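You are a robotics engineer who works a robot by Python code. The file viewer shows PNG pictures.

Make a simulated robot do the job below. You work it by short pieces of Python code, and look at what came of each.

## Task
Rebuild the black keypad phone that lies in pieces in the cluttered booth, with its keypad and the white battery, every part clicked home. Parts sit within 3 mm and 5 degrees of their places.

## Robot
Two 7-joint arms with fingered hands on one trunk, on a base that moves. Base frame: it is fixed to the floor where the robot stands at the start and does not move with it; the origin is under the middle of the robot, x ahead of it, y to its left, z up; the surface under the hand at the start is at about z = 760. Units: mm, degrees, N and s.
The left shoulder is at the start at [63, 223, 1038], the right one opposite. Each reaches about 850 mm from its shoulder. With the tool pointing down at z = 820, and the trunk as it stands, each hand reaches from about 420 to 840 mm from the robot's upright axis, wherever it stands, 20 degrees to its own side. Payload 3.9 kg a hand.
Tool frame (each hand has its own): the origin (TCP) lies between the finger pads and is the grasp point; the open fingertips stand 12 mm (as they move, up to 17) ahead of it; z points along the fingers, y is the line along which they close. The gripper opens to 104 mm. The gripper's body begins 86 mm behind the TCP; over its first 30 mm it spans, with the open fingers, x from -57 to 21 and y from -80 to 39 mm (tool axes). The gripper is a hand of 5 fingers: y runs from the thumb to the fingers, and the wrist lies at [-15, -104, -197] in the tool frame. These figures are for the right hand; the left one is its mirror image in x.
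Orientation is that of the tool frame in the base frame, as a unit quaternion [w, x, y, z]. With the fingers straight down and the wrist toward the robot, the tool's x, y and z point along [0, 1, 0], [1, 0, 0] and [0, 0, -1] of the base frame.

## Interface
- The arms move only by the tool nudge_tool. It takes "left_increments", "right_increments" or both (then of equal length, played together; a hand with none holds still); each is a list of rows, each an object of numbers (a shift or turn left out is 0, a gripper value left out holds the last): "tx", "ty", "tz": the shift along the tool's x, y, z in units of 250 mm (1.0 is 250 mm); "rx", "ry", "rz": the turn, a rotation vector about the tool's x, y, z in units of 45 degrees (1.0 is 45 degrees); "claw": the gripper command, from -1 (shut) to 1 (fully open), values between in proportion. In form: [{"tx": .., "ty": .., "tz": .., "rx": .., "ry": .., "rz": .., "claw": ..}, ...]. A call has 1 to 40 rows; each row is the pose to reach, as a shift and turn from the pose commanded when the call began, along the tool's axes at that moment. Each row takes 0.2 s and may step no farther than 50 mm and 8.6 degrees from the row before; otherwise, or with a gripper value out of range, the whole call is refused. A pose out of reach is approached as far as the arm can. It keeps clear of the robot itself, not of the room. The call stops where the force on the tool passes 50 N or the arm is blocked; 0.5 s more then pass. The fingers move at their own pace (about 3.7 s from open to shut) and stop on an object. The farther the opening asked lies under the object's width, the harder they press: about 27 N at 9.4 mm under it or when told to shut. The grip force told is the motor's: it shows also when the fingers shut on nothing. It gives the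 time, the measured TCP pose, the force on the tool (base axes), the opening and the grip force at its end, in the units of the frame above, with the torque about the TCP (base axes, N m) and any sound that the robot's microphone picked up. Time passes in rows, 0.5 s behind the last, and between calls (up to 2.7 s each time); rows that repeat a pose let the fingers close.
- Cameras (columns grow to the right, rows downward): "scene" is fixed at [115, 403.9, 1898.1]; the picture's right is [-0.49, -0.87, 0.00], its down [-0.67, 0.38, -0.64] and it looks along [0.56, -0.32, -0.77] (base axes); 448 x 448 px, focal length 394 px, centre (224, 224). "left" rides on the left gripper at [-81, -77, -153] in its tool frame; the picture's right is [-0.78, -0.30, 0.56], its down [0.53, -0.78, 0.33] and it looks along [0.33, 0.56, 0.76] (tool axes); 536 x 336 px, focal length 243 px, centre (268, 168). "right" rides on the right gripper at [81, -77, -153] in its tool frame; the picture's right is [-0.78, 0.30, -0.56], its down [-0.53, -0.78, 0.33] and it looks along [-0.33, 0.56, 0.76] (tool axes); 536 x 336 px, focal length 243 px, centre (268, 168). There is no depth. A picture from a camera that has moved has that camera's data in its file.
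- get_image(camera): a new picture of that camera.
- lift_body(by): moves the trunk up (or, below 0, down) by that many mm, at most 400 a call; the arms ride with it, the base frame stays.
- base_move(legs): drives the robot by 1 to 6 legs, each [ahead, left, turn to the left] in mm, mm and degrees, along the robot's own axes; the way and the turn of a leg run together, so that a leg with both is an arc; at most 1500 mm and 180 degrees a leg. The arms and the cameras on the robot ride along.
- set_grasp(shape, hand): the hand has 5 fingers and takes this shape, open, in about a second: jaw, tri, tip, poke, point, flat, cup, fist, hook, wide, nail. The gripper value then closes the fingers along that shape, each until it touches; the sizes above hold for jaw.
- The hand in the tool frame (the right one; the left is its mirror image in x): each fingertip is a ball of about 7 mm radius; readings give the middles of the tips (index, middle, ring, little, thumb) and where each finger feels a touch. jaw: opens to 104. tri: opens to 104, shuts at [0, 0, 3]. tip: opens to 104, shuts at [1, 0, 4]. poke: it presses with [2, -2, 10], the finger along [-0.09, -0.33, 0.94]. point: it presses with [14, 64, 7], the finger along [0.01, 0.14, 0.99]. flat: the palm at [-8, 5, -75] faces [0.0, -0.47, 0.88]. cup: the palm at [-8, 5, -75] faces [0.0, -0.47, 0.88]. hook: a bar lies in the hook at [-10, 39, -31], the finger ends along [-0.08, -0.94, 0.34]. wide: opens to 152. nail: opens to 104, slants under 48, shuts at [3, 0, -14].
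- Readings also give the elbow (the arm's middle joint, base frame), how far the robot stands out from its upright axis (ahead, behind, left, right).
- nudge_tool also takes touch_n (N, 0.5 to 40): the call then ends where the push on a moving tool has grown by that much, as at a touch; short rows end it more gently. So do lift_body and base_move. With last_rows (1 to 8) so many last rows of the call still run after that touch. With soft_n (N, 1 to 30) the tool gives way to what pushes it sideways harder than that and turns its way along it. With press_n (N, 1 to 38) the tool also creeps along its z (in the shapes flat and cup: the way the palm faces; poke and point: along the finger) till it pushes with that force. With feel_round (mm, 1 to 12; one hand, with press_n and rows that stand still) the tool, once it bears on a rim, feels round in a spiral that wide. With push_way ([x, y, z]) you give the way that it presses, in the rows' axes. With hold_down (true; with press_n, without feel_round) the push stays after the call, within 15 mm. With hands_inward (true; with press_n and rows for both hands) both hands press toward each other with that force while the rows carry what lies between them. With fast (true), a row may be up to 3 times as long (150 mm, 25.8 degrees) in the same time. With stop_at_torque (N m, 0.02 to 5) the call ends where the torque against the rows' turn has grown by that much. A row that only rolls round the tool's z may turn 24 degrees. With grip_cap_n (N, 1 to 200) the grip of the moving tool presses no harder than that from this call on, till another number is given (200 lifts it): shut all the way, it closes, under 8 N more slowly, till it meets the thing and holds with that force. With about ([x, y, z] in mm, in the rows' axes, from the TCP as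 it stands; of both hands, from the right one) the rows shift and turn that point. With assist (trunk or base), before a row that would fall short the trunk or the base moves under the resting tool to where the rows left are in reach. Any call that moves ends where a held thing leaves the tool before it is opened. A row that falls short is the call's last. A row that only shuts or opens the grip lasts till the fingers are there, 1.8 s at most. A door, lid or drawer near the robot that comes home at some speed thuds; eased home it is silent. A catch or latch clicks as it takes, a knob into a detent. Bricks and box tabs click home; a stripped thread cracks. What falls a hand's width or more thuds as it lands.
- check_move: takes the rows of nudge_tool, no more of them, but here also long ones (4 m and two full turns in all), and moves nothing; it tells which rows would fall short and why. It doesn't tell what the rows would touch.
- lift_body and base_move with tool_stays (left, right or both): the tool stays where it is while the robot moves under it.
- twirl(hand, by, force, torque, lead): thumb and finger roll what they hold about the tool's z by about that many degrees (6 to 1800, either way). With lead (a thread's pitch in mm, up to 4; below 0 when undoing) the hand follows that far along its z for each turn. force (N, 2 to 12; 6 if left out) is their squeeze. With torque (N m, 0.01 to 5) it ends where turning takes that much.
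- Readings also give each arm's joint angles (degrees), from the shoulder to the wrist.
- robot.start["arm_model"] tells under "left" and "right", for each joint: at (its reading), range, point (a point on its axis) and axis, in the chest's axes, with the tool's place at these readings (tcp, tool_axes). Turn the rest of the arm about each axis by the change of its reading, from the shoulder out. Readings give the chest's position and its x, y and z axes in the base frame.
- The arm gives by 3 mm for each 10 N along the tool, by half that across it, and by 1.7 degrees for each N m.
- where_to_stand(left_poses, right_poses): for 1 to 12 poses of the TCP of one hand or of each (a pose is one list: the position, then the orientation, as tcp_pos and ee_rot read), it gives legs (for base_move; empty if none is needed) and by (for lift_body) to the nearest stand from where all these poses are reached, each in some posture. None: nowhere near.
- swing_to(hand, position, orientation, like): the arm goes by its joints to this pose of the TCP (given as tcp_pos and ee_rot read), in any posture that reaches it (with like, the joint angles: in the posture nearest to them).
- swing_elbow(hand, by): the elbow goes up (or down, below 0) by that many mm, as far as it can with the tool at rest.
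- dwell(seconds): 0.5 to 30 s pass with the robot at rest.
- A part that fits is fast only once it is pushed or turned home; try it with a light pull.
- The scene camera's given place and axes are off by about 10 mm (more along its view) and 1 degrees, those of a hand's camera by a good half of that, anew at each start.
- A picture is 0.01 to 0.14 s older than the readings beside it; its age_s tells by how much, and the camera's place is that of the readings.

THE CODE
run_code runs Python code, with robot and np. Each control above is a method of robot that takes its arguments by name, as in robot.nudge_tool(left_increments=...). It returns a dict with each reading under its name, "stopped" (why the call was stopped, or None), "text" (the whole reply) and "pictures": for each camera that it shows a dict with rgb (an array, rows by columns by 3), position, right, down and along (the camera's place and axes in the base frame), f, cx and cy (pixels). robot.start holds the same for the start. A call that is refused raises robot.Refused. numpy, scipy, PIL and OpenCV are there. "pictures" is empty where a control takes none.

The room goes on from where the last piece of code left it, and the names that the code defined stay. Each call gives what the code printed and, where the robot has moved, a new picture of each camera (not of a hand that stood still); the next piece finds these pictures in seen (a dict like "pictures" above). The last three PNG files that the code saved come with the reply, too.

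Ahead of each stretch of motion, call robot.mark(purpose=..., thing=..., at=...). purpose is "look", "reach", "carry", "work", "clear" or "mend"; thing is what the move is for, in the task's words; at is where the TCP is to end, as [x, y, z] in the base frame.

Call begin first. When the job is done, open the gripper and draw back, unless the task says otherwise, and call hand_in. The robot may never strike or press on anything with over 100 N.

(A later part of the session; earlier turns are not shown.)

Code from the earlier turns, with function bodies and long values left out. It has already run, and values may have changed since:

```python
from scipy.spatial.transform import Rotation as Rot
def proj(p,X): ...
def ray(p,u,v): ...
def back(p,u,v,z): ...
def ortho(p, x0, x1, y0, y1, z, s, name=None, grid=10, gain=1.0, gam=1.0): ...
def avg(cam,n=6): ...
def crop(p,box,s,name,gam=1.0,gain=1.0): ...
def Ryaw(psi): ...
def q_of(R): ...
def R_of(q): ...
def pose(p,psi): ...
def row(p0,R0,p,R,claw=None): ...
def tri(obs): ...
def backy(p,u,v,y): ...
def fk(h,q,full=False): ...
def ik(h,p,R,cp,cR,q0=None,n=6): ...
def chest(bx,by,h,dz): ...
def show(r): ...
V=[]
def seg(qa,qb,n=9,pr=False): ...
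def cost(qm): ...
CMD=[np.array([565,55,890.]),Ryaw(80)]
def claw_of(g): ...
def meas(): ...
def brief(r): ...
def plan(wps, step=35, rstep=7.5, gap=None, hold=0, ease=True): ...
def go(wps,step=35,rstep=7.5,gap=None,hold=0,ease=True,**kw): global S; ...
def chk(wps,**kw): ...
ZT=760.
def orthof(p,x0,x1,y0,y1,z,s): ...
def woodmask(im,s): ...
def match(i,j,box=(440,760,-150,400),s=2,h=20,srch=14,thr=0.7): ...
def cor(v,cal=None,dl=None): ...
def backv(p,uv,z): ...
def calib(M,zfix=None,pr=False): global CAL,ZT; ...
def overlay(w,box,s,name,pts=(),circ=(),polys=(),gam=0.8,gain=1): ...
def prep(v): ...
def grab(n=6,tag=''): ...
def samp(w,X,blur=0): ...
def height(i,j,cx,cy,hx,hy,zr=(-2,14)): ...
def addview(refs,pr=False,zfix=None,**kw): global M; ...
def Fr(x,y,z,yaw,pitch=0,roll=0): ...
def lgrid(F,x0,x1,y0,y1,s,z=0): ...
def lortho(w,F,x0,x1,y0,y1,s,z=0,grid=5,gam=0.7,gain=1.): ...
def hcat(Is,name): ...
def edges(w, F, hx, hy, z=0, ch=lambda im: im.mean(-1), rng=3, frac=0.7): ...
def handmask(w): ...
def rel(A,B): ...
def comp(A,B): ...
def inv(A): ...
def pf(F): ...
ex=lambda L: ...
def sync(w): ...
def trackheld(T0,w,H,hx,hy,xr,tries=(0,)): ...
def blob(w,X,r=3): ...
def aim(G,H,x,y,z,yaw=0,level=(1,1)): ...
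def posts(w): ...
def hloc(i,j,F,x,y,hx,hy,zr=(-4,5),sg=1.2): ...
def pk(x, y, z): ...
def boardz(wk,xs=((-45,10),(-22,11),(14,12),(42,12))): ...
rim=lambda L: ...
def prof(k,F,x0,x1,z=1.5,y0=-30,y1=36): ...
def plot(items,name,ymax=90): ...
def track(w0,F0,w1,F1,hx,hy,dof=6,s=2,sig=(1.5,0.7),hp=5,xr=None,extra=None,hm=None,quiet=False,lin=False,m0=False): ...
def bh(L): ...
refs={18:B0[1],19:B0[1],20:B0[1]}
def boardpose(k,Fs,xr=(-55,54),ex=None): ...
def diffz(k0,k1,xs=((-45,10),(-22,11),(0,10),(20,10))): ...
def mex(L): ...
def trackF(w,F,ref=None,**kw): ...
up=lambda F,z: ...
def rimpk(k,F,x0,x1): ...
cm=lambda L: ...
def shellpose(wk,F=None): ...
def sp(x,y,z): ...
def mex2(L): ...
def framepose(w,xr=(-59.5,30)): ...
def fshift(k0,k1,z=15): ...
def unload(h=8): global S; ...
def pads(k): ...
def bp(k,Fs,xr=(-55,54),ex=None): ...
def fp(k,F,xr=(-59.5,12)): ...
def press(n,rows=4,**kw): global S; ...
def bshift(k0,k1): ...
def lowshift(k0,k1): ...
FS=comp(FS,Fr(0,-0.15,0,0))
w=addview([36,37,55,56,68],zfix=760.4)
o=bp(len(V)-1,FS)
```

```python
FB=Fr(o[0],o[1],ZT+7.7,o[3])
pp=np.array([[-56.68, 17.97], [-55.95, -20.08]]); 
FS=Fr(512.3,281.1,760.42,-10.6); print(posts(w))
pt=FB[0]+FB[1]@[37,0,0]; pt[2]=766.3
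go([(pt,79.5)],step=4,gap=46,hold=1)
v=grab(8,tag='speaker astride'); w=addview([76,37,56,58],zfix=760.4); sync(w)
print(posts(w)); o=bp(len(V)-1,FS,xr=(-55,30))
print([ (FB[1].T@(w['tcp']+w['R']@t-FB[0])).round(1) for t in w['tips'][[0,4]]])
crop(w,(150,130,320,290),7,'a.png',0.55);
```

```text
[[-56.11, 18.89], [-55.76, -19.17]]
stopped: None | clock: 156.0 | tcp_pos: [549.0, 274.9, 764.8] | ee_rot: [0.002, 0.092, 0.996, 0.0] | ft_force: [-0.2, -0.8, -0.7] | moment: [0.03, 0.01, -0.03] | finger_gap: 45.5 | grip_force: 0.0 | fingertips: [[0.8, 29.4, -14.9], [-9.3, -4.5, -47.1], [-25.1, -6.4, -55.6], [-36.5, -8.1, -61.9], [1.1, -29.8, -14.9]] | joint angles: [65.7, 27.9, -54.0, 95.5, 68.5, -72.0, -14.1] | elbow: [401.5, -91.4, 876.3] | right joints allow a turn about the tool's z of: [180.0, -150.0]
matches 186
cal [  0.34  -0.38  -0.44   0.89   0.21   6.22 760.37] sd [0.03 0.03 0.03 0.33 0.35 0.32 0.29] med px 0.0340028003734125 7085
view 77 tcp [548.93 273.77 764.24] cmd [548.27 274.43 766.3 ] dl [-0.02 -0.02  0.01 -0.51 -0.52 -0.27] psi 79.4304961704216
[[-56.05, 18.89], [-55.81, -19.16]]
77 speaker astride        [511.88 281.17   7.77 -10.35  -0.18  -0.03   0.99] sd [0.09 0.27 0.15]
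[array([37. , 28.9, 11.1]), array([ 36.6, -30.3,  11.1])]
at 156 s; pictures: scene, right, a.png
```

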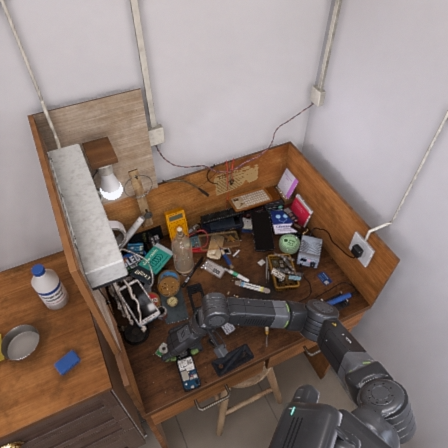

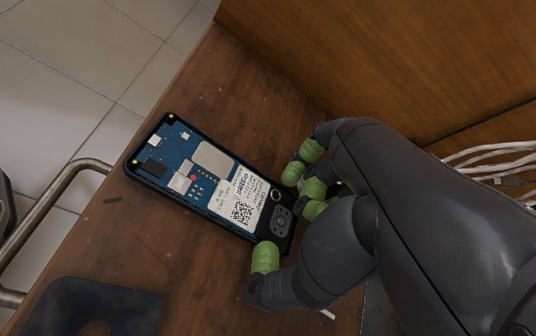

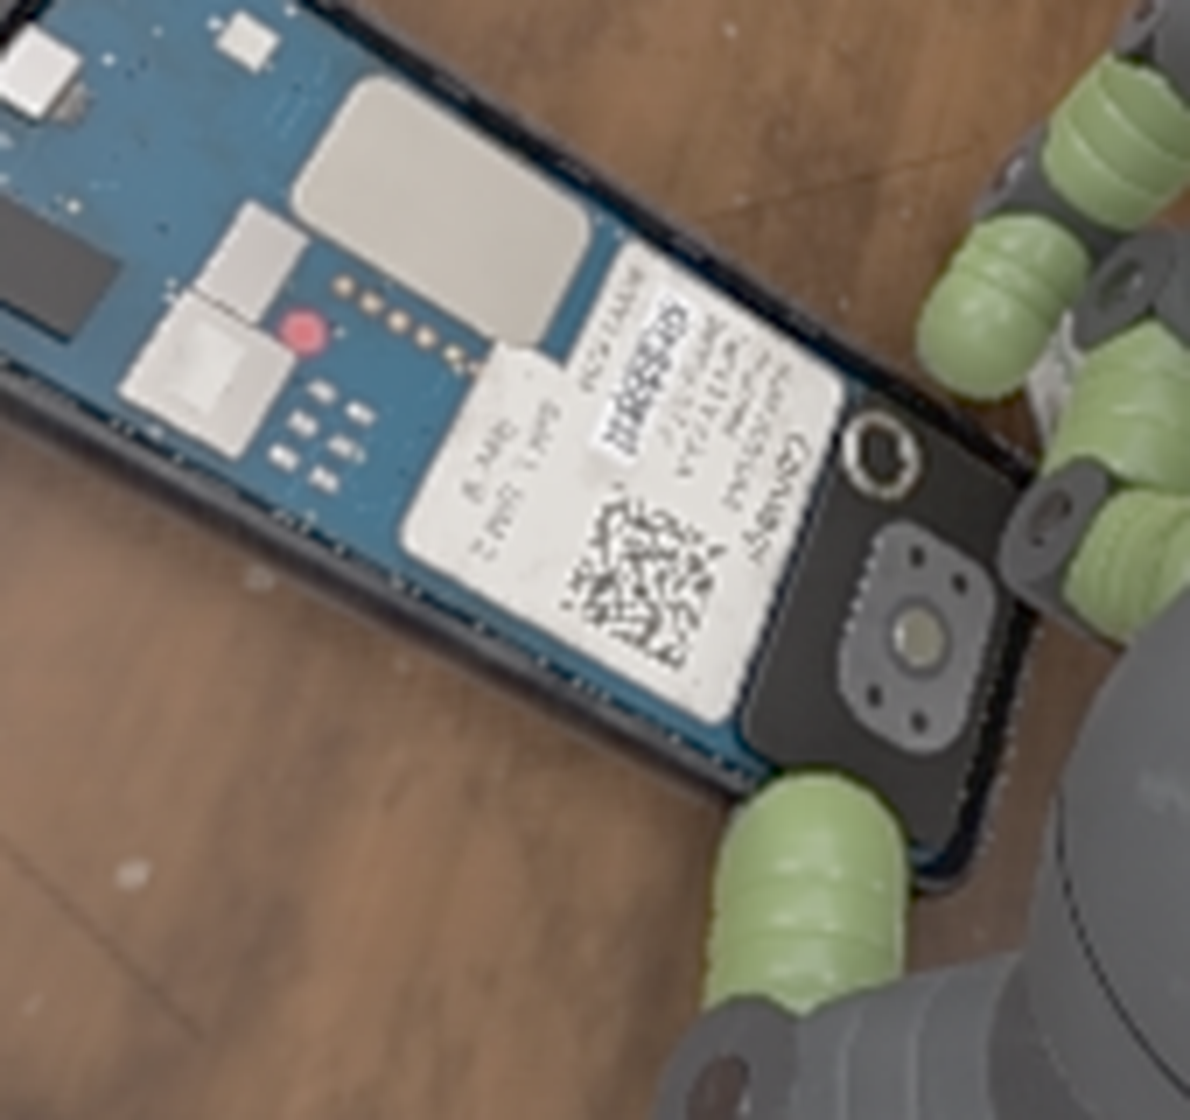

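```python
S=robot.nudge_tool(right_increments=[{'ty':0.3/250,'claw':claw_of(42.8)}]); brief(S)
press(1.5,rows=2)
v=grab(8,tag='speaker down'); w=addview([77,56,58],zfix=760.4); sync(w)
print(posts(w)); o=bp(len(V)-1,FS,xr=(-55,30))
print([ (FB[1].T@(w['tcp']+w['R']@t-FB[0])).round(1) for t in w['tips'][[0,4]]])
crop(w,(150,130,320,290),7,'a.png',0.55);
```

```text
stopped: None | clock: 156.8 | tcp_pos: [550.5, 273.2, 763.8] | ee_rot: [0.002, 0.092, 0.996, 0.0] | ft_force: [0.0, 0.2, 0.4] | moment: [0.0, -0.01, 0.0] | finger_gap: 42.9 | grip_force: 0.0 | fingertips: [[1.7, 29.5, -13.6], [-9.3, -4.5, -47.1], [-24.9, -6.6, -55.0], [-36.8, -7.4, -61.0], [0.4, -28.7, -14.6]] | joint angles: [65.8, 28.0, -54.0, 95.4, 68.6, -72.0, -14.3] | elbow: [401.5, -91.4, 876.3] | right joints allow a turn about the tool's z of: [180.0, -150.0]
stopped: None | clock: 157.5 | tcp_pos: [549.9, 273.4, 762.6] | ee_rot: [0.002, 0.092, 0.996, 0.0] | ft_force: [-1.1, -0.9, -0.2] | mean force: [0.18, 0.37, 0.09] | moment: [-0.02, 0.0, 0.0] | finger_gap: 42.1 | grip_force: 0.0 | fingertips: [[1.7, 29.5, -13.6], [-9.3, -4.5, -47.1], [-24.9, -6.6, -55.0], [-36.8, -7.4, -61.0], [0.4, -28.7, -14.6]] | joint angles: [65.7, 27.9, -54.0, 95.4, 68.4, -71.9, -14.2] | elbow: [406.8, -89.8, 875.9] | right joints allow a turn about the tool's z of: [180.0, -150.0]
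matches 142
cal [  0.34  -0.38  -0.44   0.89   0.21   6.22 760.36] sd [0.03 0.03 0.03 0.33 0.35 0.32 0.29] med px 0.03376966578012564 7227
view 78 tcp [549.37 273.72 763.21] cmd [548.93 273.77 764.24] dl [-0.04 -0.03  0.01  0.04  0.16  0.82] psi 79.39815559171706
[[-56.05, 18.89], [-55.72, -19.13]]
78 speaker down           [511.88 281.2    7.75 -10.36  -0.13  -0.03   0.99] sd [0.04 0.29 0.1 ]
[array([36.5, 29. ,  8.8]), array([ 37.7, -29.2,   9.7])]
at 157 s; pictures: scene, right, a.png
```

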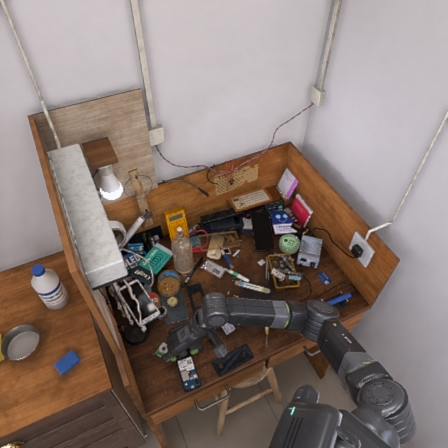

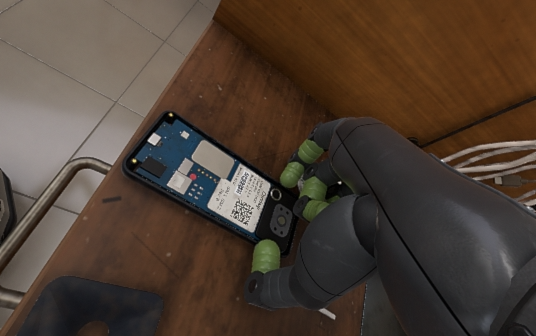

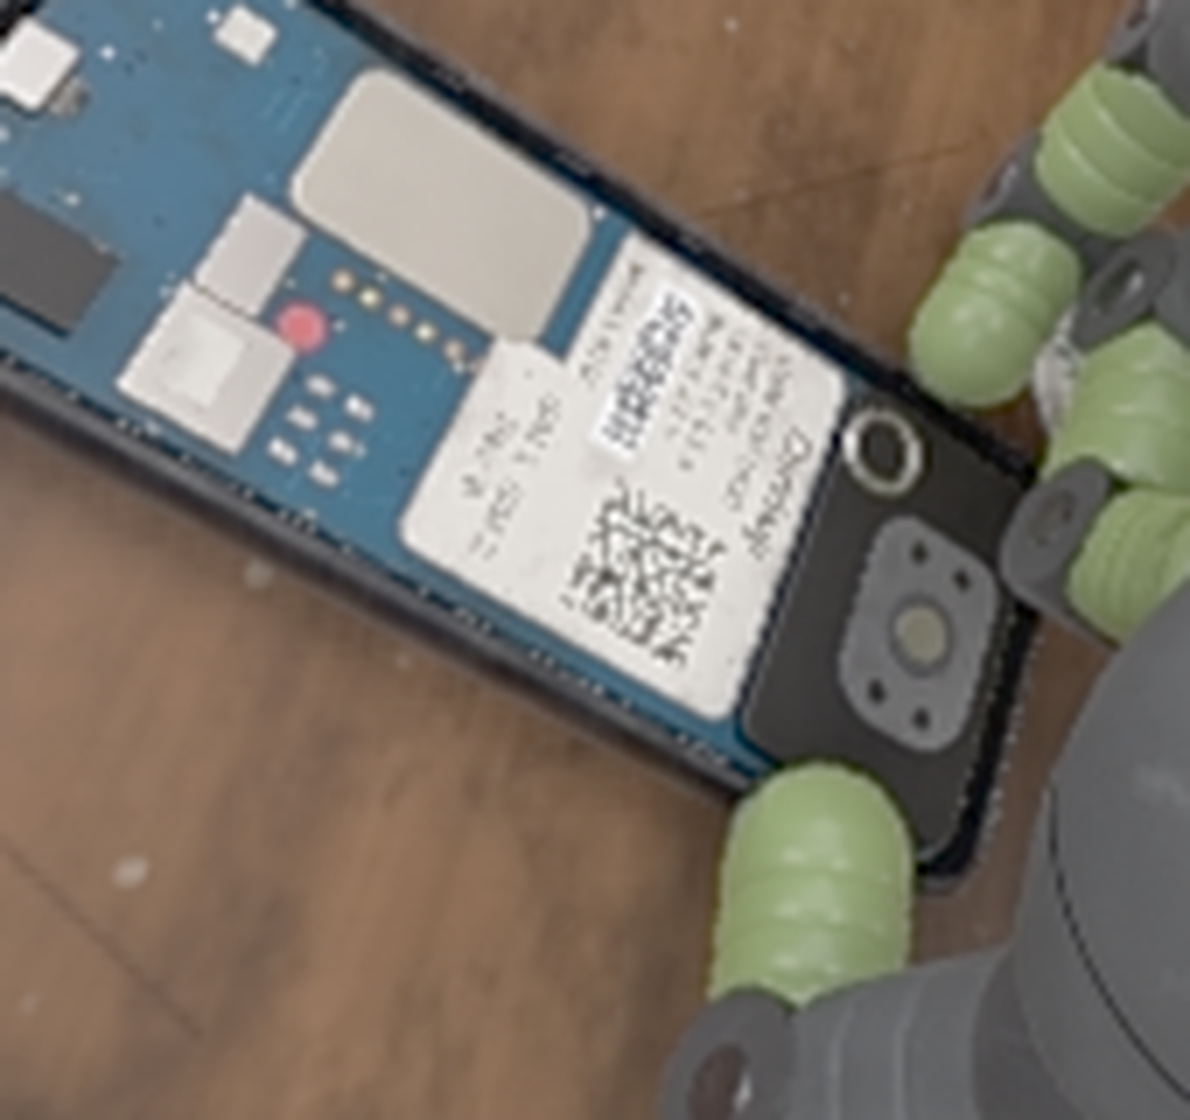

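```python
press(2.5,rows=3)
v=grab(6,tag='speaker down2'); w=addview([77,78],zfix=760.4); sync(w)
o=bp(len(V)-1,FS,xr=(-55,30))
print([ (FB[1].T@(w['tcp']+w['R']@t-FB[0])).round(1) for t in w['tips'][[0,4]]])
crop(w,(150,130,320,290),7,'a.png',0.55);
```

```text
stopped: None | clock: 158.2 | tcp_pos: [549.2, 274.5, 761.9] | ee_rot: [0.002, 0.092, 0.996, 0.001] | ft_force: [0.2, 1.3, 2.5] | mean force: [0.24, 0.0, 1.01] | moment: [0.06, 0.02, 0.02] | finger_gap: 42.4 | grip_force: 0.1 | fingertips: [[1.7, 29.5, -13.6], [-9.3, -4.5, -47.1], [-24.9, -6.6, -55.0], [-36.8, -7.4, -61.0], [0.4, -28.7, -14.6]] | touch: [[4.9, 25.3, -6.3], -, -, -, -] | joint angles: [65.5, 28.0, -54.0, 95.4, 68.4, -71.7, -14.3] | elbow: [402.5, -93.0, 877.5] | right joints allow a turn about the tool's z of: [180.0, -150.0]
matches 92
cal [  0.34  -0.38  -0.44   0.91   0.21   6.2  760.37] sd [0.03 0.03 0.03 0.33 0.35 0.32 0.29] med px 0.03361403205170185 7319
view 79 tcp [549.27 273.84 762.12] cmd [549.37 273.72 763.21] dl [ 0.01 -0.01 -0.02 -0.27 -0.23  0.92] psi 79.42328451311222
79 speaker down2          [511.84 281.18   7.67 -10.39  -0.1    0.03   0.99] sd [0.06 0.28 0.13]
[array([36.4, 29.1,  7.7]), array([ 37.6, -29.1,   8.6])]
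at 158 s; pictures: scene, a.png
```

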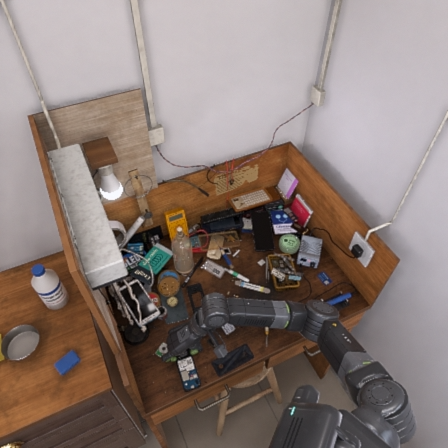

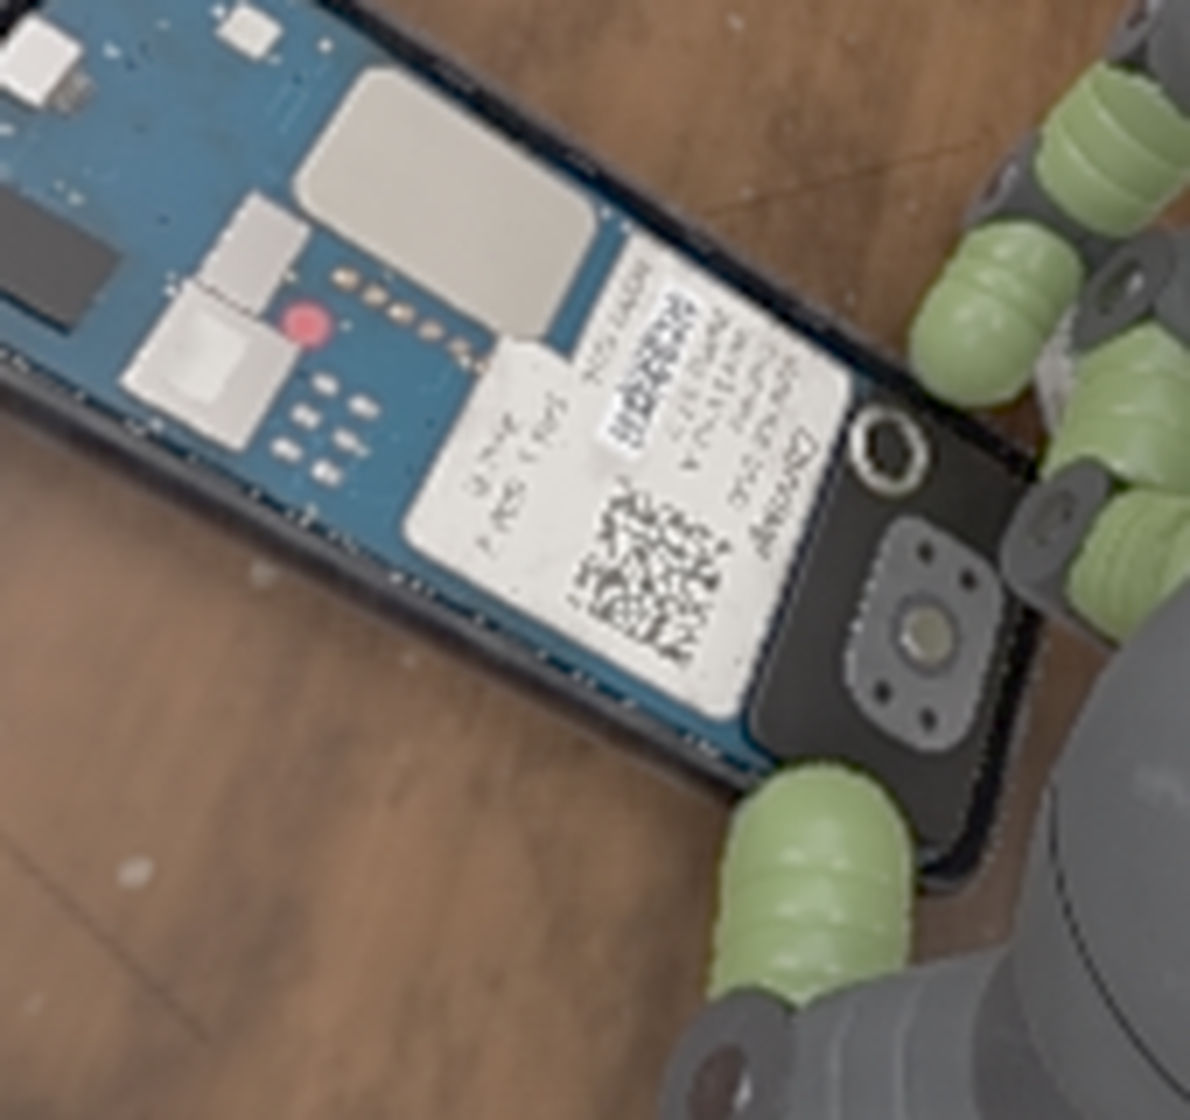

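```python
S=robot.nudge_tool(right_increments=[{'rx':-0.8/45,'tz':0.3/250}]+[{'rx':-0.8/45,'tz':0.3/250,'claw':claw_of(30)}]*3,press_n=2,grip_cap_n=6); brief(S)
v=grab(8,tag='speaker shut'); w=addview([77,78],zfix=760.4); sync(w)
print(posts(w)); o=bp(len(V)-1,FS,xr=(-55,30))
print([ (FB[1].T@(w['tcp']+w['R']@t-FB[0])).round(1) for t in w['tips'][[0,4]]])
crop(w,(150,130,320,290),7,'a.png',0.55);
```

```text
stopped: None | clock: 160.0 | tcp_pos: [549.3, 274.4, 761.8] | ee_rot: [0.0, 0.093, 0.996, 0.008] | ft_force: [0.0, -0.1, 1.6] | mean force: [0.23, -0.17, 2.0] | moment: [0.0, 0.01, -0.01] | finger_gap: 35.4 | grip_force: 5.7 | fingertips: [[1.4, 25.5, -13.2], [-8.8, -3.6, -56.0], [-24.1, -8.6, -63.8], [-36.7, -8.0, -68.3], [1.0, -27.3, -15.4]] | touch: [[-1.7, 20.6, -7.4], -, -, -, [-2.0, -21.3, -6.9]] | joint angles: [65.1, 28.2, -53.6, 95.4, 68.8, -71.2, -14.7] | elbow: [403.9, -95.2, 874.7] | right joints allow a turn about the tool's z of: [180.0, -150.0]
matches 92
cal [  0.34  -0.38  -0.44   0.91   0.21   6.19 760.37] sd [0.03 0.03 0.03 0.33 0.35 0.32 0.29] med px 0.03340298685157671 7411
view 80 tcp [549.37 273.75 761.94] cmd [549.27 273.84 762.12] dl [-0.04 -0.03  0.05 -0.4  -0.33  0.36] psi 79.40169795054567
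[[-56.19, 18.69], [-55.85, -19.31]]
80 speaker shut           [511.46 280.76   7.92 -11.27   0.61  -0.65   0.99] sd [0.03 0.27 0.09]
[array([36.9, 24.8,  7.4]), array([ 37.2, -28. ,   8.9])]
at 160 s; pictures: scene, right, a.png
```

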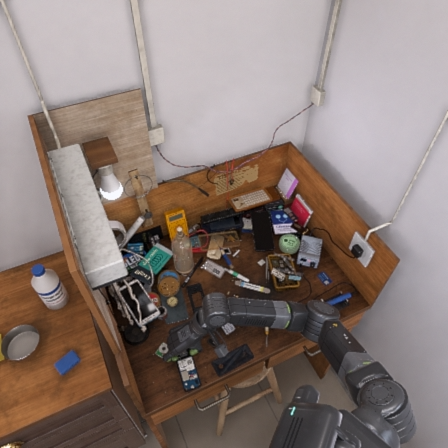

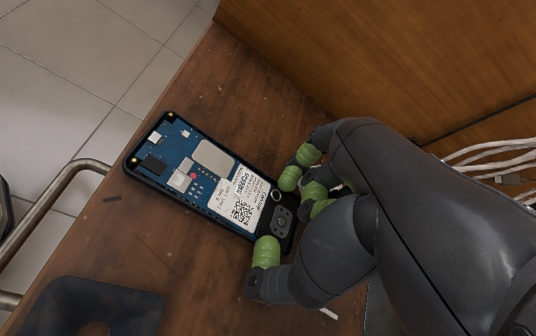

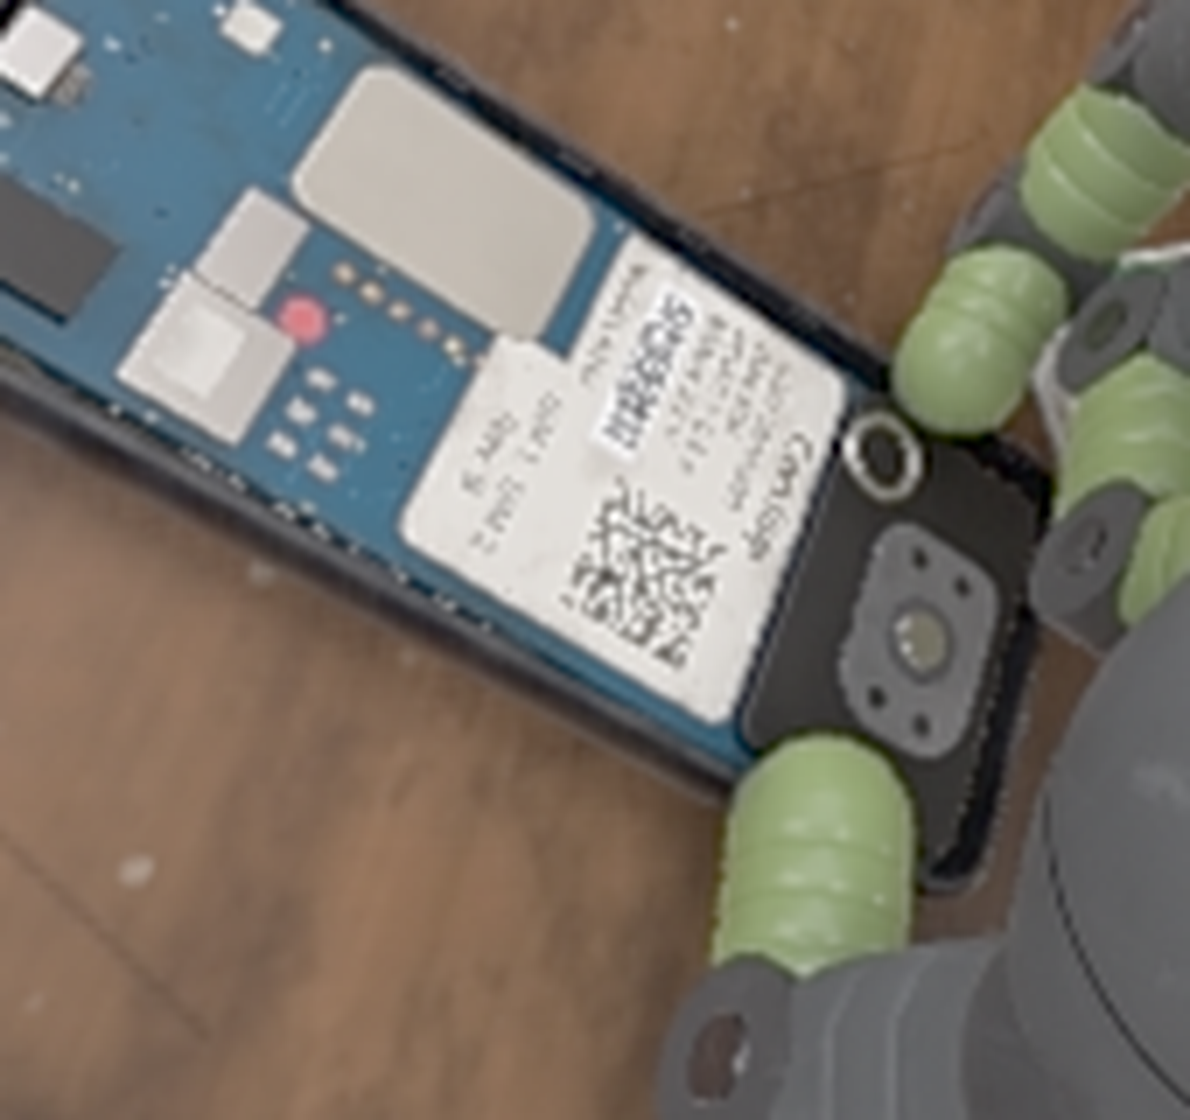

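```python
go([(CMD[0]+[0,0,9],CMD[1])],step=3.5)
v=grab(8,tag='board end lifted'); w=addview([76,77,78],zfix=760.4); sync(w)
def trackB(w,F,xr=(-55,30),r_=19):
    return track(cor(V[r_]),refs[r_],w,F,55,20.5,xr=xr,sig=(2.5,1.5,1.0),hm=bh,lin=True,m0=True)
G=trackB(w,comp(FS,Fr(0,0,12,-0.5,-5))); print(pf(rel(FS,G))); print(posts(w))
crop(w,(120,110,320,290),6.5,'a.png',0.55);
```

```text
stopped: stopped in row 4 (right hand): the held thing left the tool; the commanded pose is now the measured one | clock: 161.3 | tcp_pos: [547.8, 274.3, 771.3] | ee_rot: [0.0, 0.093, 0.996, 0.008] | ft_force: [0.3, 0.5, 1.0] | moment: [0.0, 0.01, 0.01] | finger_gap: 28.7 | grip_force: 0.0 | fingertips: [[1.8, 21.1, -13.4], [-9.2, -3.8, -53.2], [-25.0, -6.2, -60.6], [-36.2, -6.0, -66.9], [0.9, -21.5, -15.6]] | joint angles: [65.9, 28.2, -53.3, 95.8, 69.3, -72.1, -14.2] | elbow: [406.0, -87.4, 879.6] | right joints allow a turn about the tool's z of: [180.0, -150.0] | stopped in row 4 (right hand): the held thing left the tool; the commanded pose is now the measured one
matches 139
cal [  0.34  -0.38  -0.44   0.92   0.22   6.2  760.36] sd [0.03 0.03 0.03 0.33 0.35 0.32 0.29] med px 0.03323652545988856 7550
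view 81 tcp [549.5  273.6  770.62] cmd [549.37 273.75 771.3 ] dl [-0.01 -0.    0.03  0.75 -0.21 -0.1 ] psi 79.40927675178737
ncc 0.987 [-0.51  0.55  7.6 ] ypr [ 1.85 -0.17  0.05]
[[-56.3, 18.77], [-55.95, -19.33]]
at 161 s; pictures: scene, right, a.png
```

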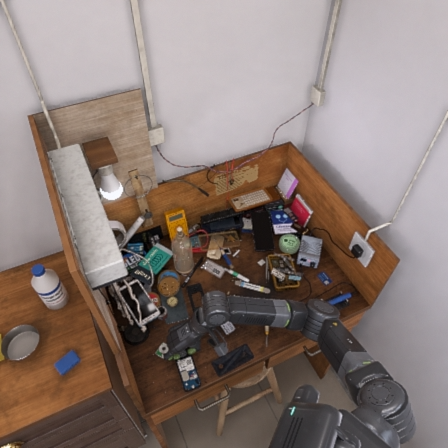

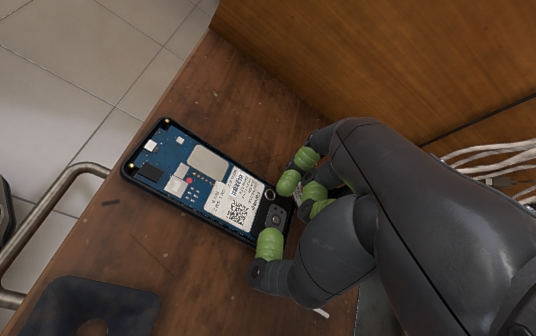

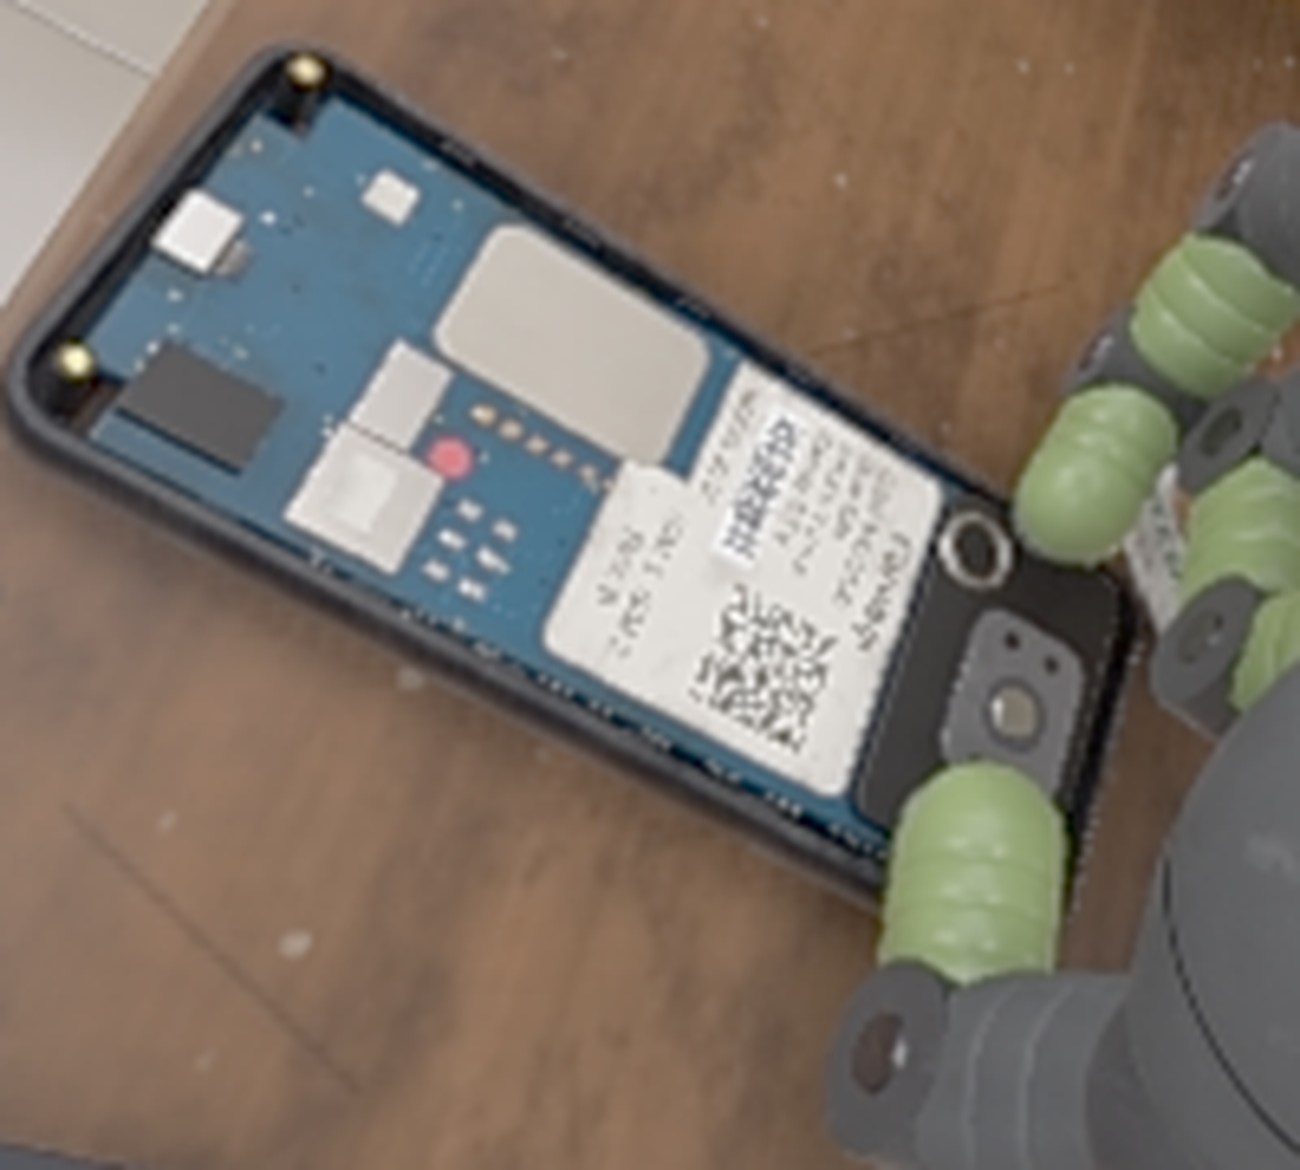

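```python
FS=comp(FS,Fr(-0.2,-0.2,0,0))
Rr=CMD[1].copy()
go([(sp(42,0.3,764.5),Rr)],step=4,gap=42.8,hold=1)
press(2.5,rows=3)
v=grab(6,tag='speaker down3'); w=addview([77,78,56],zfix=760.4); sync(w)
G=trackB(w,G); print(pf(rel(FS,G))); print(posts(w))
def tipsS(w): print([ (FS[1].T@(w['tcp']+w['R']@t-FS[0])).round(1) for t in w['tips'][[0,4]]])
tipsS(w)
crop(w,(150,130,320,290),7,'a.png',0.55);
```

```text
stopped: None | clock: 162.2 | tcp_pos: [552.3, 274.3, 764.7] | ee_rot: [0.0, 0.093, 0.996, 0.008] | ft_force: [0.5, 0.7, 0.2] | moment: [0.01, 0.04, 0.01] | finger_gap: 42.5 | grip_force: 0.1 | fingertips: [[1.1, 27.9, -13.4], [-9.1, -3.7, -47.6], [-25.0, -6.4, -54.7], [-36.1, -8.3, -62.0], [3.2, -29.5, -15.3]] | joint angles: [65.5, 27.9, -53.5, 94.7, 69.1, -71.4, -15.1] | elbow: [406.0, -91.8, 877.6] | right joints allow a turn about the tool's z of: [180.0, -150.0]
stopped: None | clock: 163.1 | tcp_pos: [552.9, 273.2, 761.9] | ee_rot: [0.0, 0.093, 0.996, 0.008] | ft_force: [-0.8, 0.3, 2.4] | mean force: [-0.2, -0.04, 0.32] | moment: [0.01, 0.03, -0.03] | finger_gap: 42.5 | grip_force: 0.0 | fingertips: [[1.1, 27.9, -13.4], [-9.1, -3.7, -47.6], [-25.0, -6.4, -54.7], [-36.1, -8.3, -62.0], [3.2, -29.5, -15.3]] | touch: [[5.0, 24.9, -6.7], -, -, -, [-2.5, -24.3, -7.4]] | joint angles: [65.3, 27.8, -53.5, 94.4, 69.0, -71.1, -15.4] | elbow: [407.1, -90.2, 876.2] | right joints allow a turn about the tool's z of: [100.0, -150.0]
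matches 136
cal [  0.34  -0.38  -0.44   0.91   0.21   6.21 760.36] sd [0.03 0.03 0.03 0.33 0.35 0.32 0.29] med px 0.03316828532354121 7686
view 82 tcp [553.19 274.45 761.92] cmd [553.41 273.51 764.5 ] dl [-0.01 -0.02  0.03  0.19  1.1   0.38] psi 79.40897906001301
ncc 0.986 [-0.32  0.71  7.65] ypr [ 1.9  -0.05  0.13]
[[-56.18, 18.87], [-55.73, -19.09]]
[array([40.5, 28.9, 15.3]), array([ 38.4, -28.5,  16.4])]
at 163 s; pictures: scene, right, a.png
```

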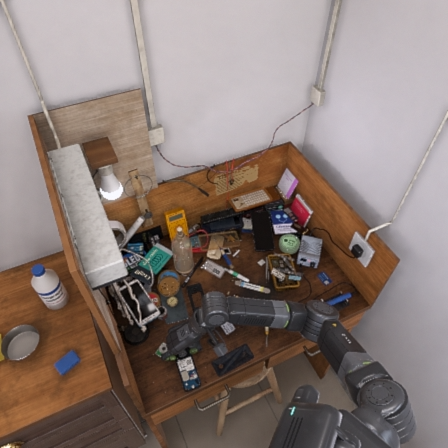

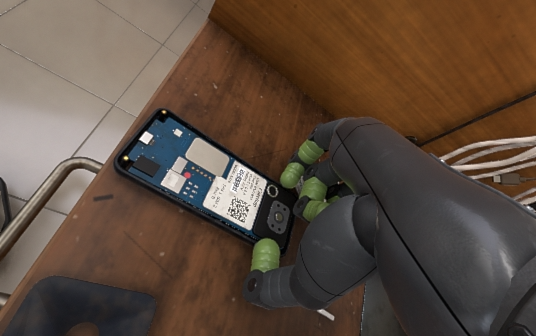

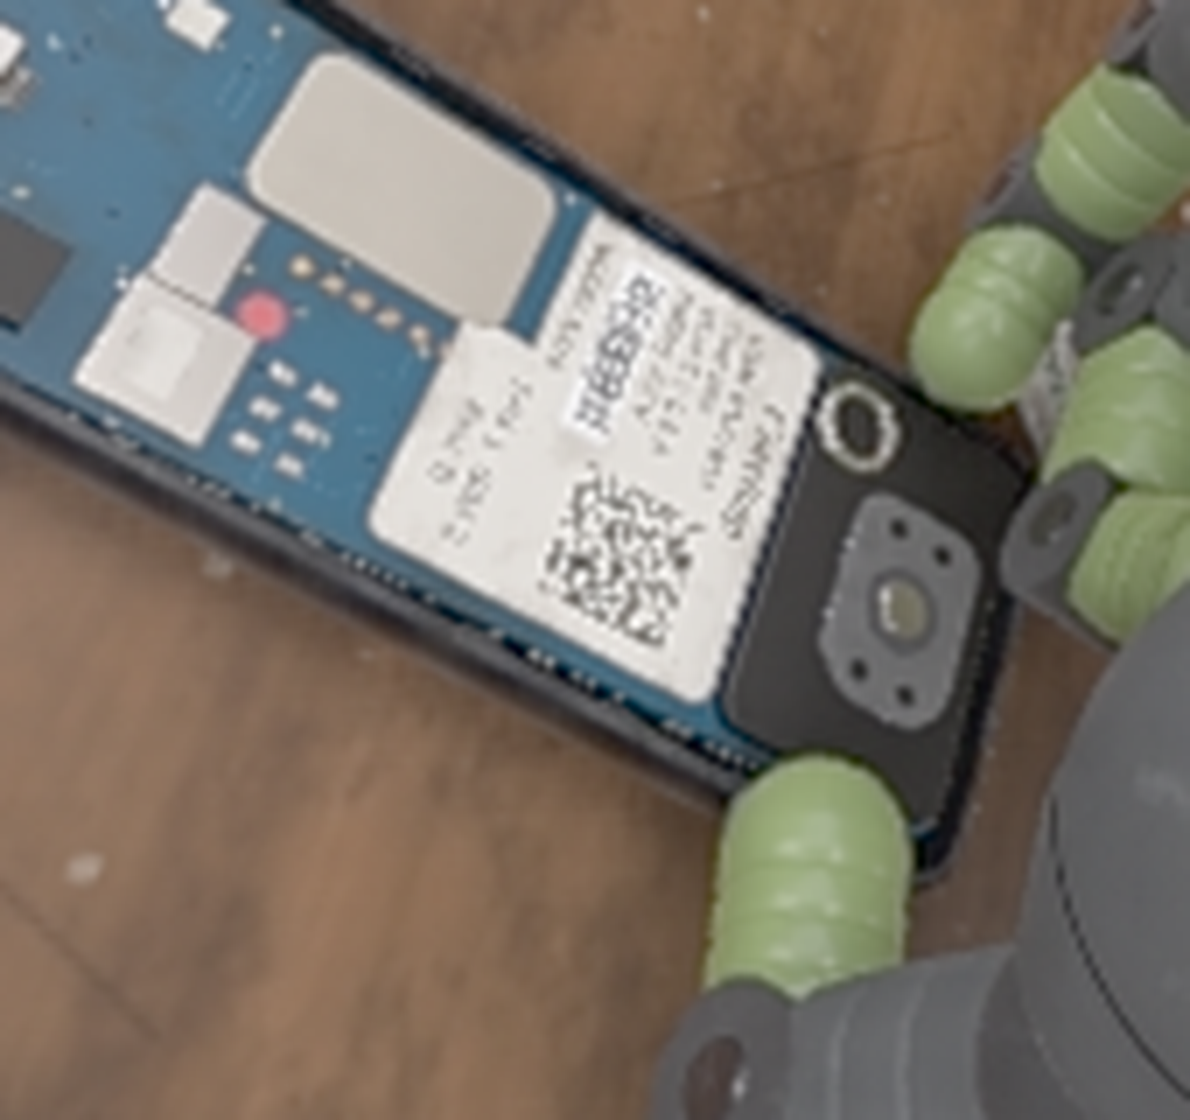

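```python
S=robot.nudge_tool(right_increments=[{'claw':claw_of(33)}]*2,press_n=1.2,grip_cap_n=3); brief(S)
v=grab(6,tag='speaker shut2'); w=addview([77,82],zfix=760.4); sync(w)
G=trackB(w,G); print(pf(rel(FS,G))); print(posts(w)); tipsS(w)
crop(w,(150,130,320,290),7,'a.png',0.55);
```

```text
stopped: None | clock: 164.0 | tcp_pos: [551.9, 274.2, 760.8] | ee_rot: [0.0, 0.093, 0.996, 0.008] | ft_force: [-0.3, -0.2, 0.9] | mean force: [-0.23, 0.0, 1.34] | moment: [-0.05, -0.02, -0.02] | finger_gap: 37.2 | grip_force: 3.1 | fingertips: [[1.7, 26.3, -14.0], [-9.2, -3.9, -53.2], [-25.1, -7.7, -60.0], [-36.4, -8.2, -65.6], [1.4, -25.6, -14.8]] | touch: [[-1.3, 22.1, -7.0], -, -, -, [-2.8, -22.1, -7.1]] | joint angles: [65.3, 27.9, -53.5, 94.6, 69.0, -71.2, -15.3] | elbow: [407.1, -90.2, 876.2] | right joints allow a turn about the tool's z of: [180.0, -150.0]
matches 94
cal [  0.34  -0.38  -0.44   0.92   0.21   6.21 760.36] sd [0.03 0.03 0.03 0.33 0.35 0.32 0.29] med px 0.033040000516174145 7780
view 83 tcp [552.78 273.66 761.69] cmd [553.19 274.45 761.92] dl [-0.05 -0.03 -0.01  0.41 -0.29  0.48] psi 79.41452827238986
ncc 0.987 [-0.58  0.41  7.69] ypr [-0.02  0.04 -0.15]
[[-56.14, 18.97], [-55.74, -19.11]]
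[array([39.7, 26.4, 15.6]), array([ 40. , -25.5,  15.7])]
at 164 s; pictures: scene, right, a.png
```

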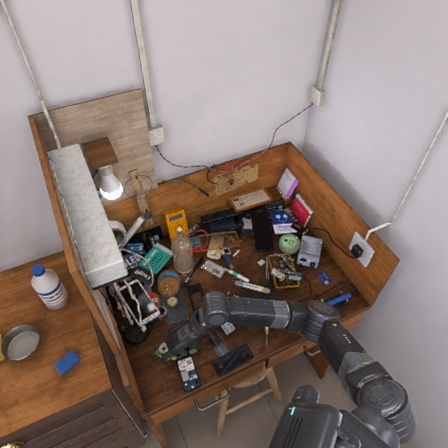

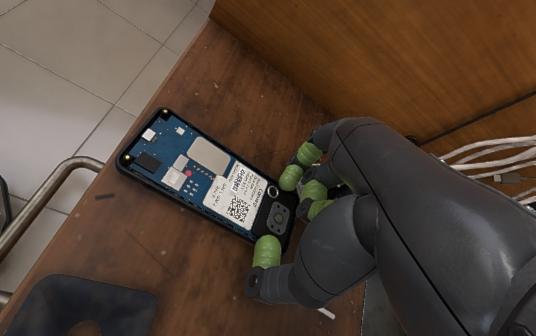

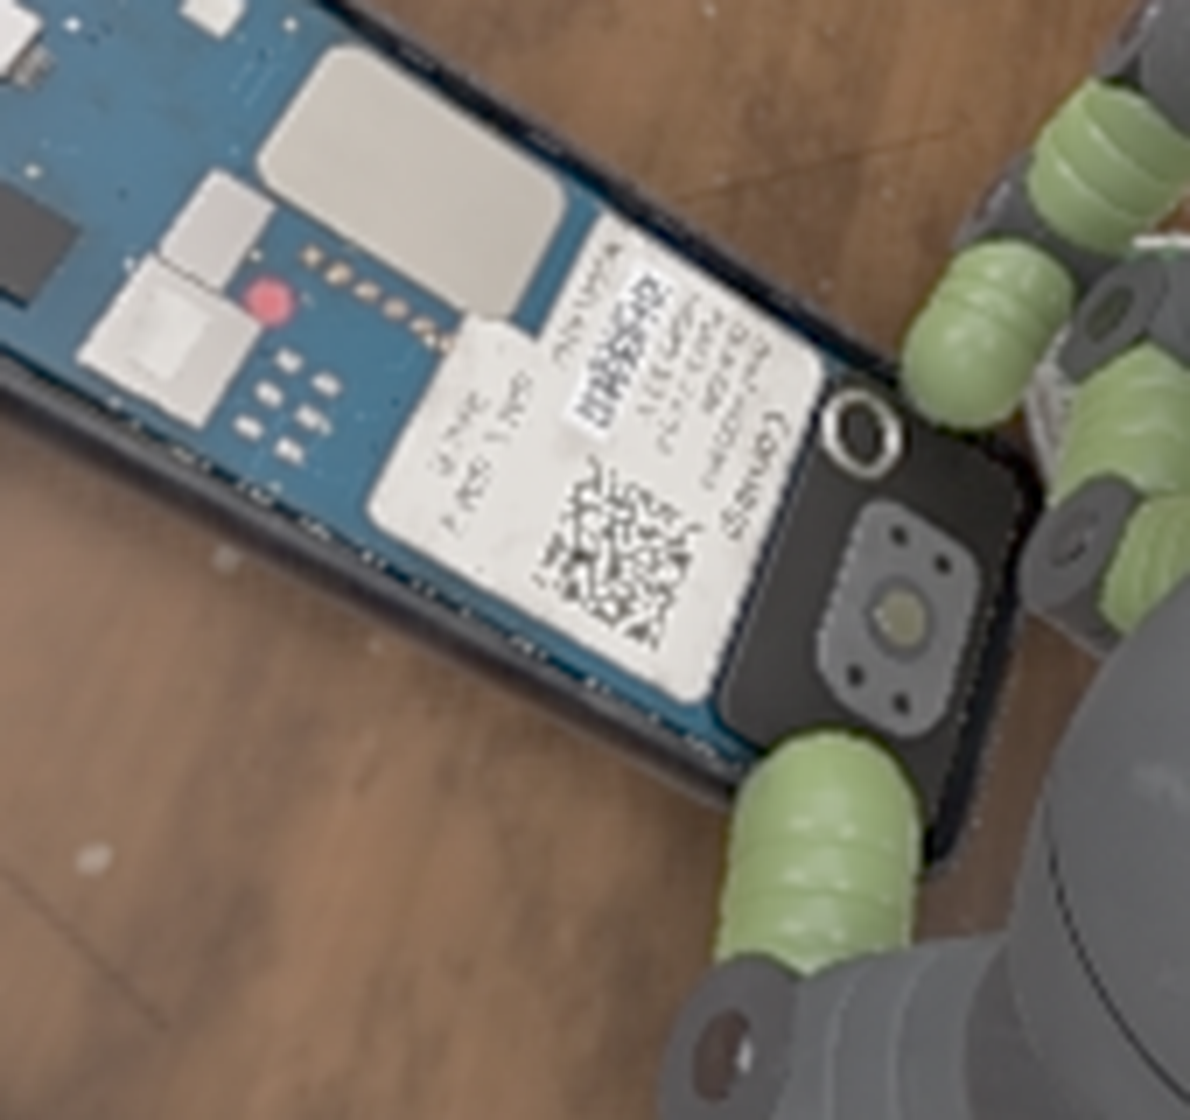

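```python
def pitchR(R,deg): return Rot.from_rotvec(FS[1][:,1]*np.radians(deg)).as_matrix()@R
p0,R0_=CMD[0].copy(),CMD[1].copy(); ex_=FS[1][:,0]
go([(p0+[0,0,5],pitchR(R0_,-2.5),2.6),(p0+[0,0,7]+ex_*3,pitchR(R0_,-3.6),3.6),(p0+[0,0,7]+ex_*10,pitchR(R0_,-3.7),5)],ease=False)
v=grab(8,tag='board end lifted2'); w=addview([76,77,82,37],zfix=760.4); sync(w)
for Fi in (Fr(10,0,11,0,-3.7),Fr(0,0,8,0,0)):
    G=trackB(w,comp(FS,Fi)); print(pf(rel(FS,G)))
print(posts(w))
crop(w,(100,100,320,290),6,'a.png',0.55);
```

```text
stopped: None | clock: 165.5 | tcp_pos: [564.4, 271.8, 769.3] | ee_rot: [0.031, 0.093, 0.995, 0.006] | ft_force: [0.5, 0.7, -0.3] | moment: [0.01, 0.01, -0.02] | finger_gap: 37.1 | grip_force: 2.4 | fingertips: [[2.6, 25.9, -14.1], [-9.2, -3.9, -53.2], [-25.1, -7.7, -60.0], [-36.4, -8.2, -65.6], [1.1, -27.1, -15.1]] | touch: [[-2.8, 21.0, -8.2], -, -, -, [-1.1, -21.0, -7.7]] | joint angles: [66.2, 28.2, -53.8, 95.2, 66.6, -70.7, -15.7] | elbow: [405.6, -91.2, 876.7] | right joints allow a turn about the tool's z of: [100.0, -150.0]
matches 199
cal [  0.34  -0.38  -0.44   0.92   0.2    6.2  760.37] sd [0.03 0.03 0.03 0.33 0.35 0.32 0.29] med px 0.032891675241208174 7979
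view 84 tcp [563.9  271.79 768.4 ] cmd [562.6  271.82 768.69] dl [ 0.01 -0.07  0.03 -0.44  0.36 -0.02] psi 79.40665136721482
ncc 0.989 [10.39  0.51 11.25] ypr [-0.08 -4.21  0.38]
ncc 0.261 [ 1.22 -9.13 30.27] ypr [ 12.67  16.76 -18.38]
[[-55.78, 19.32], [-55.55, -18.75]]
at 165 s; pictures: scene, right, a.png
```

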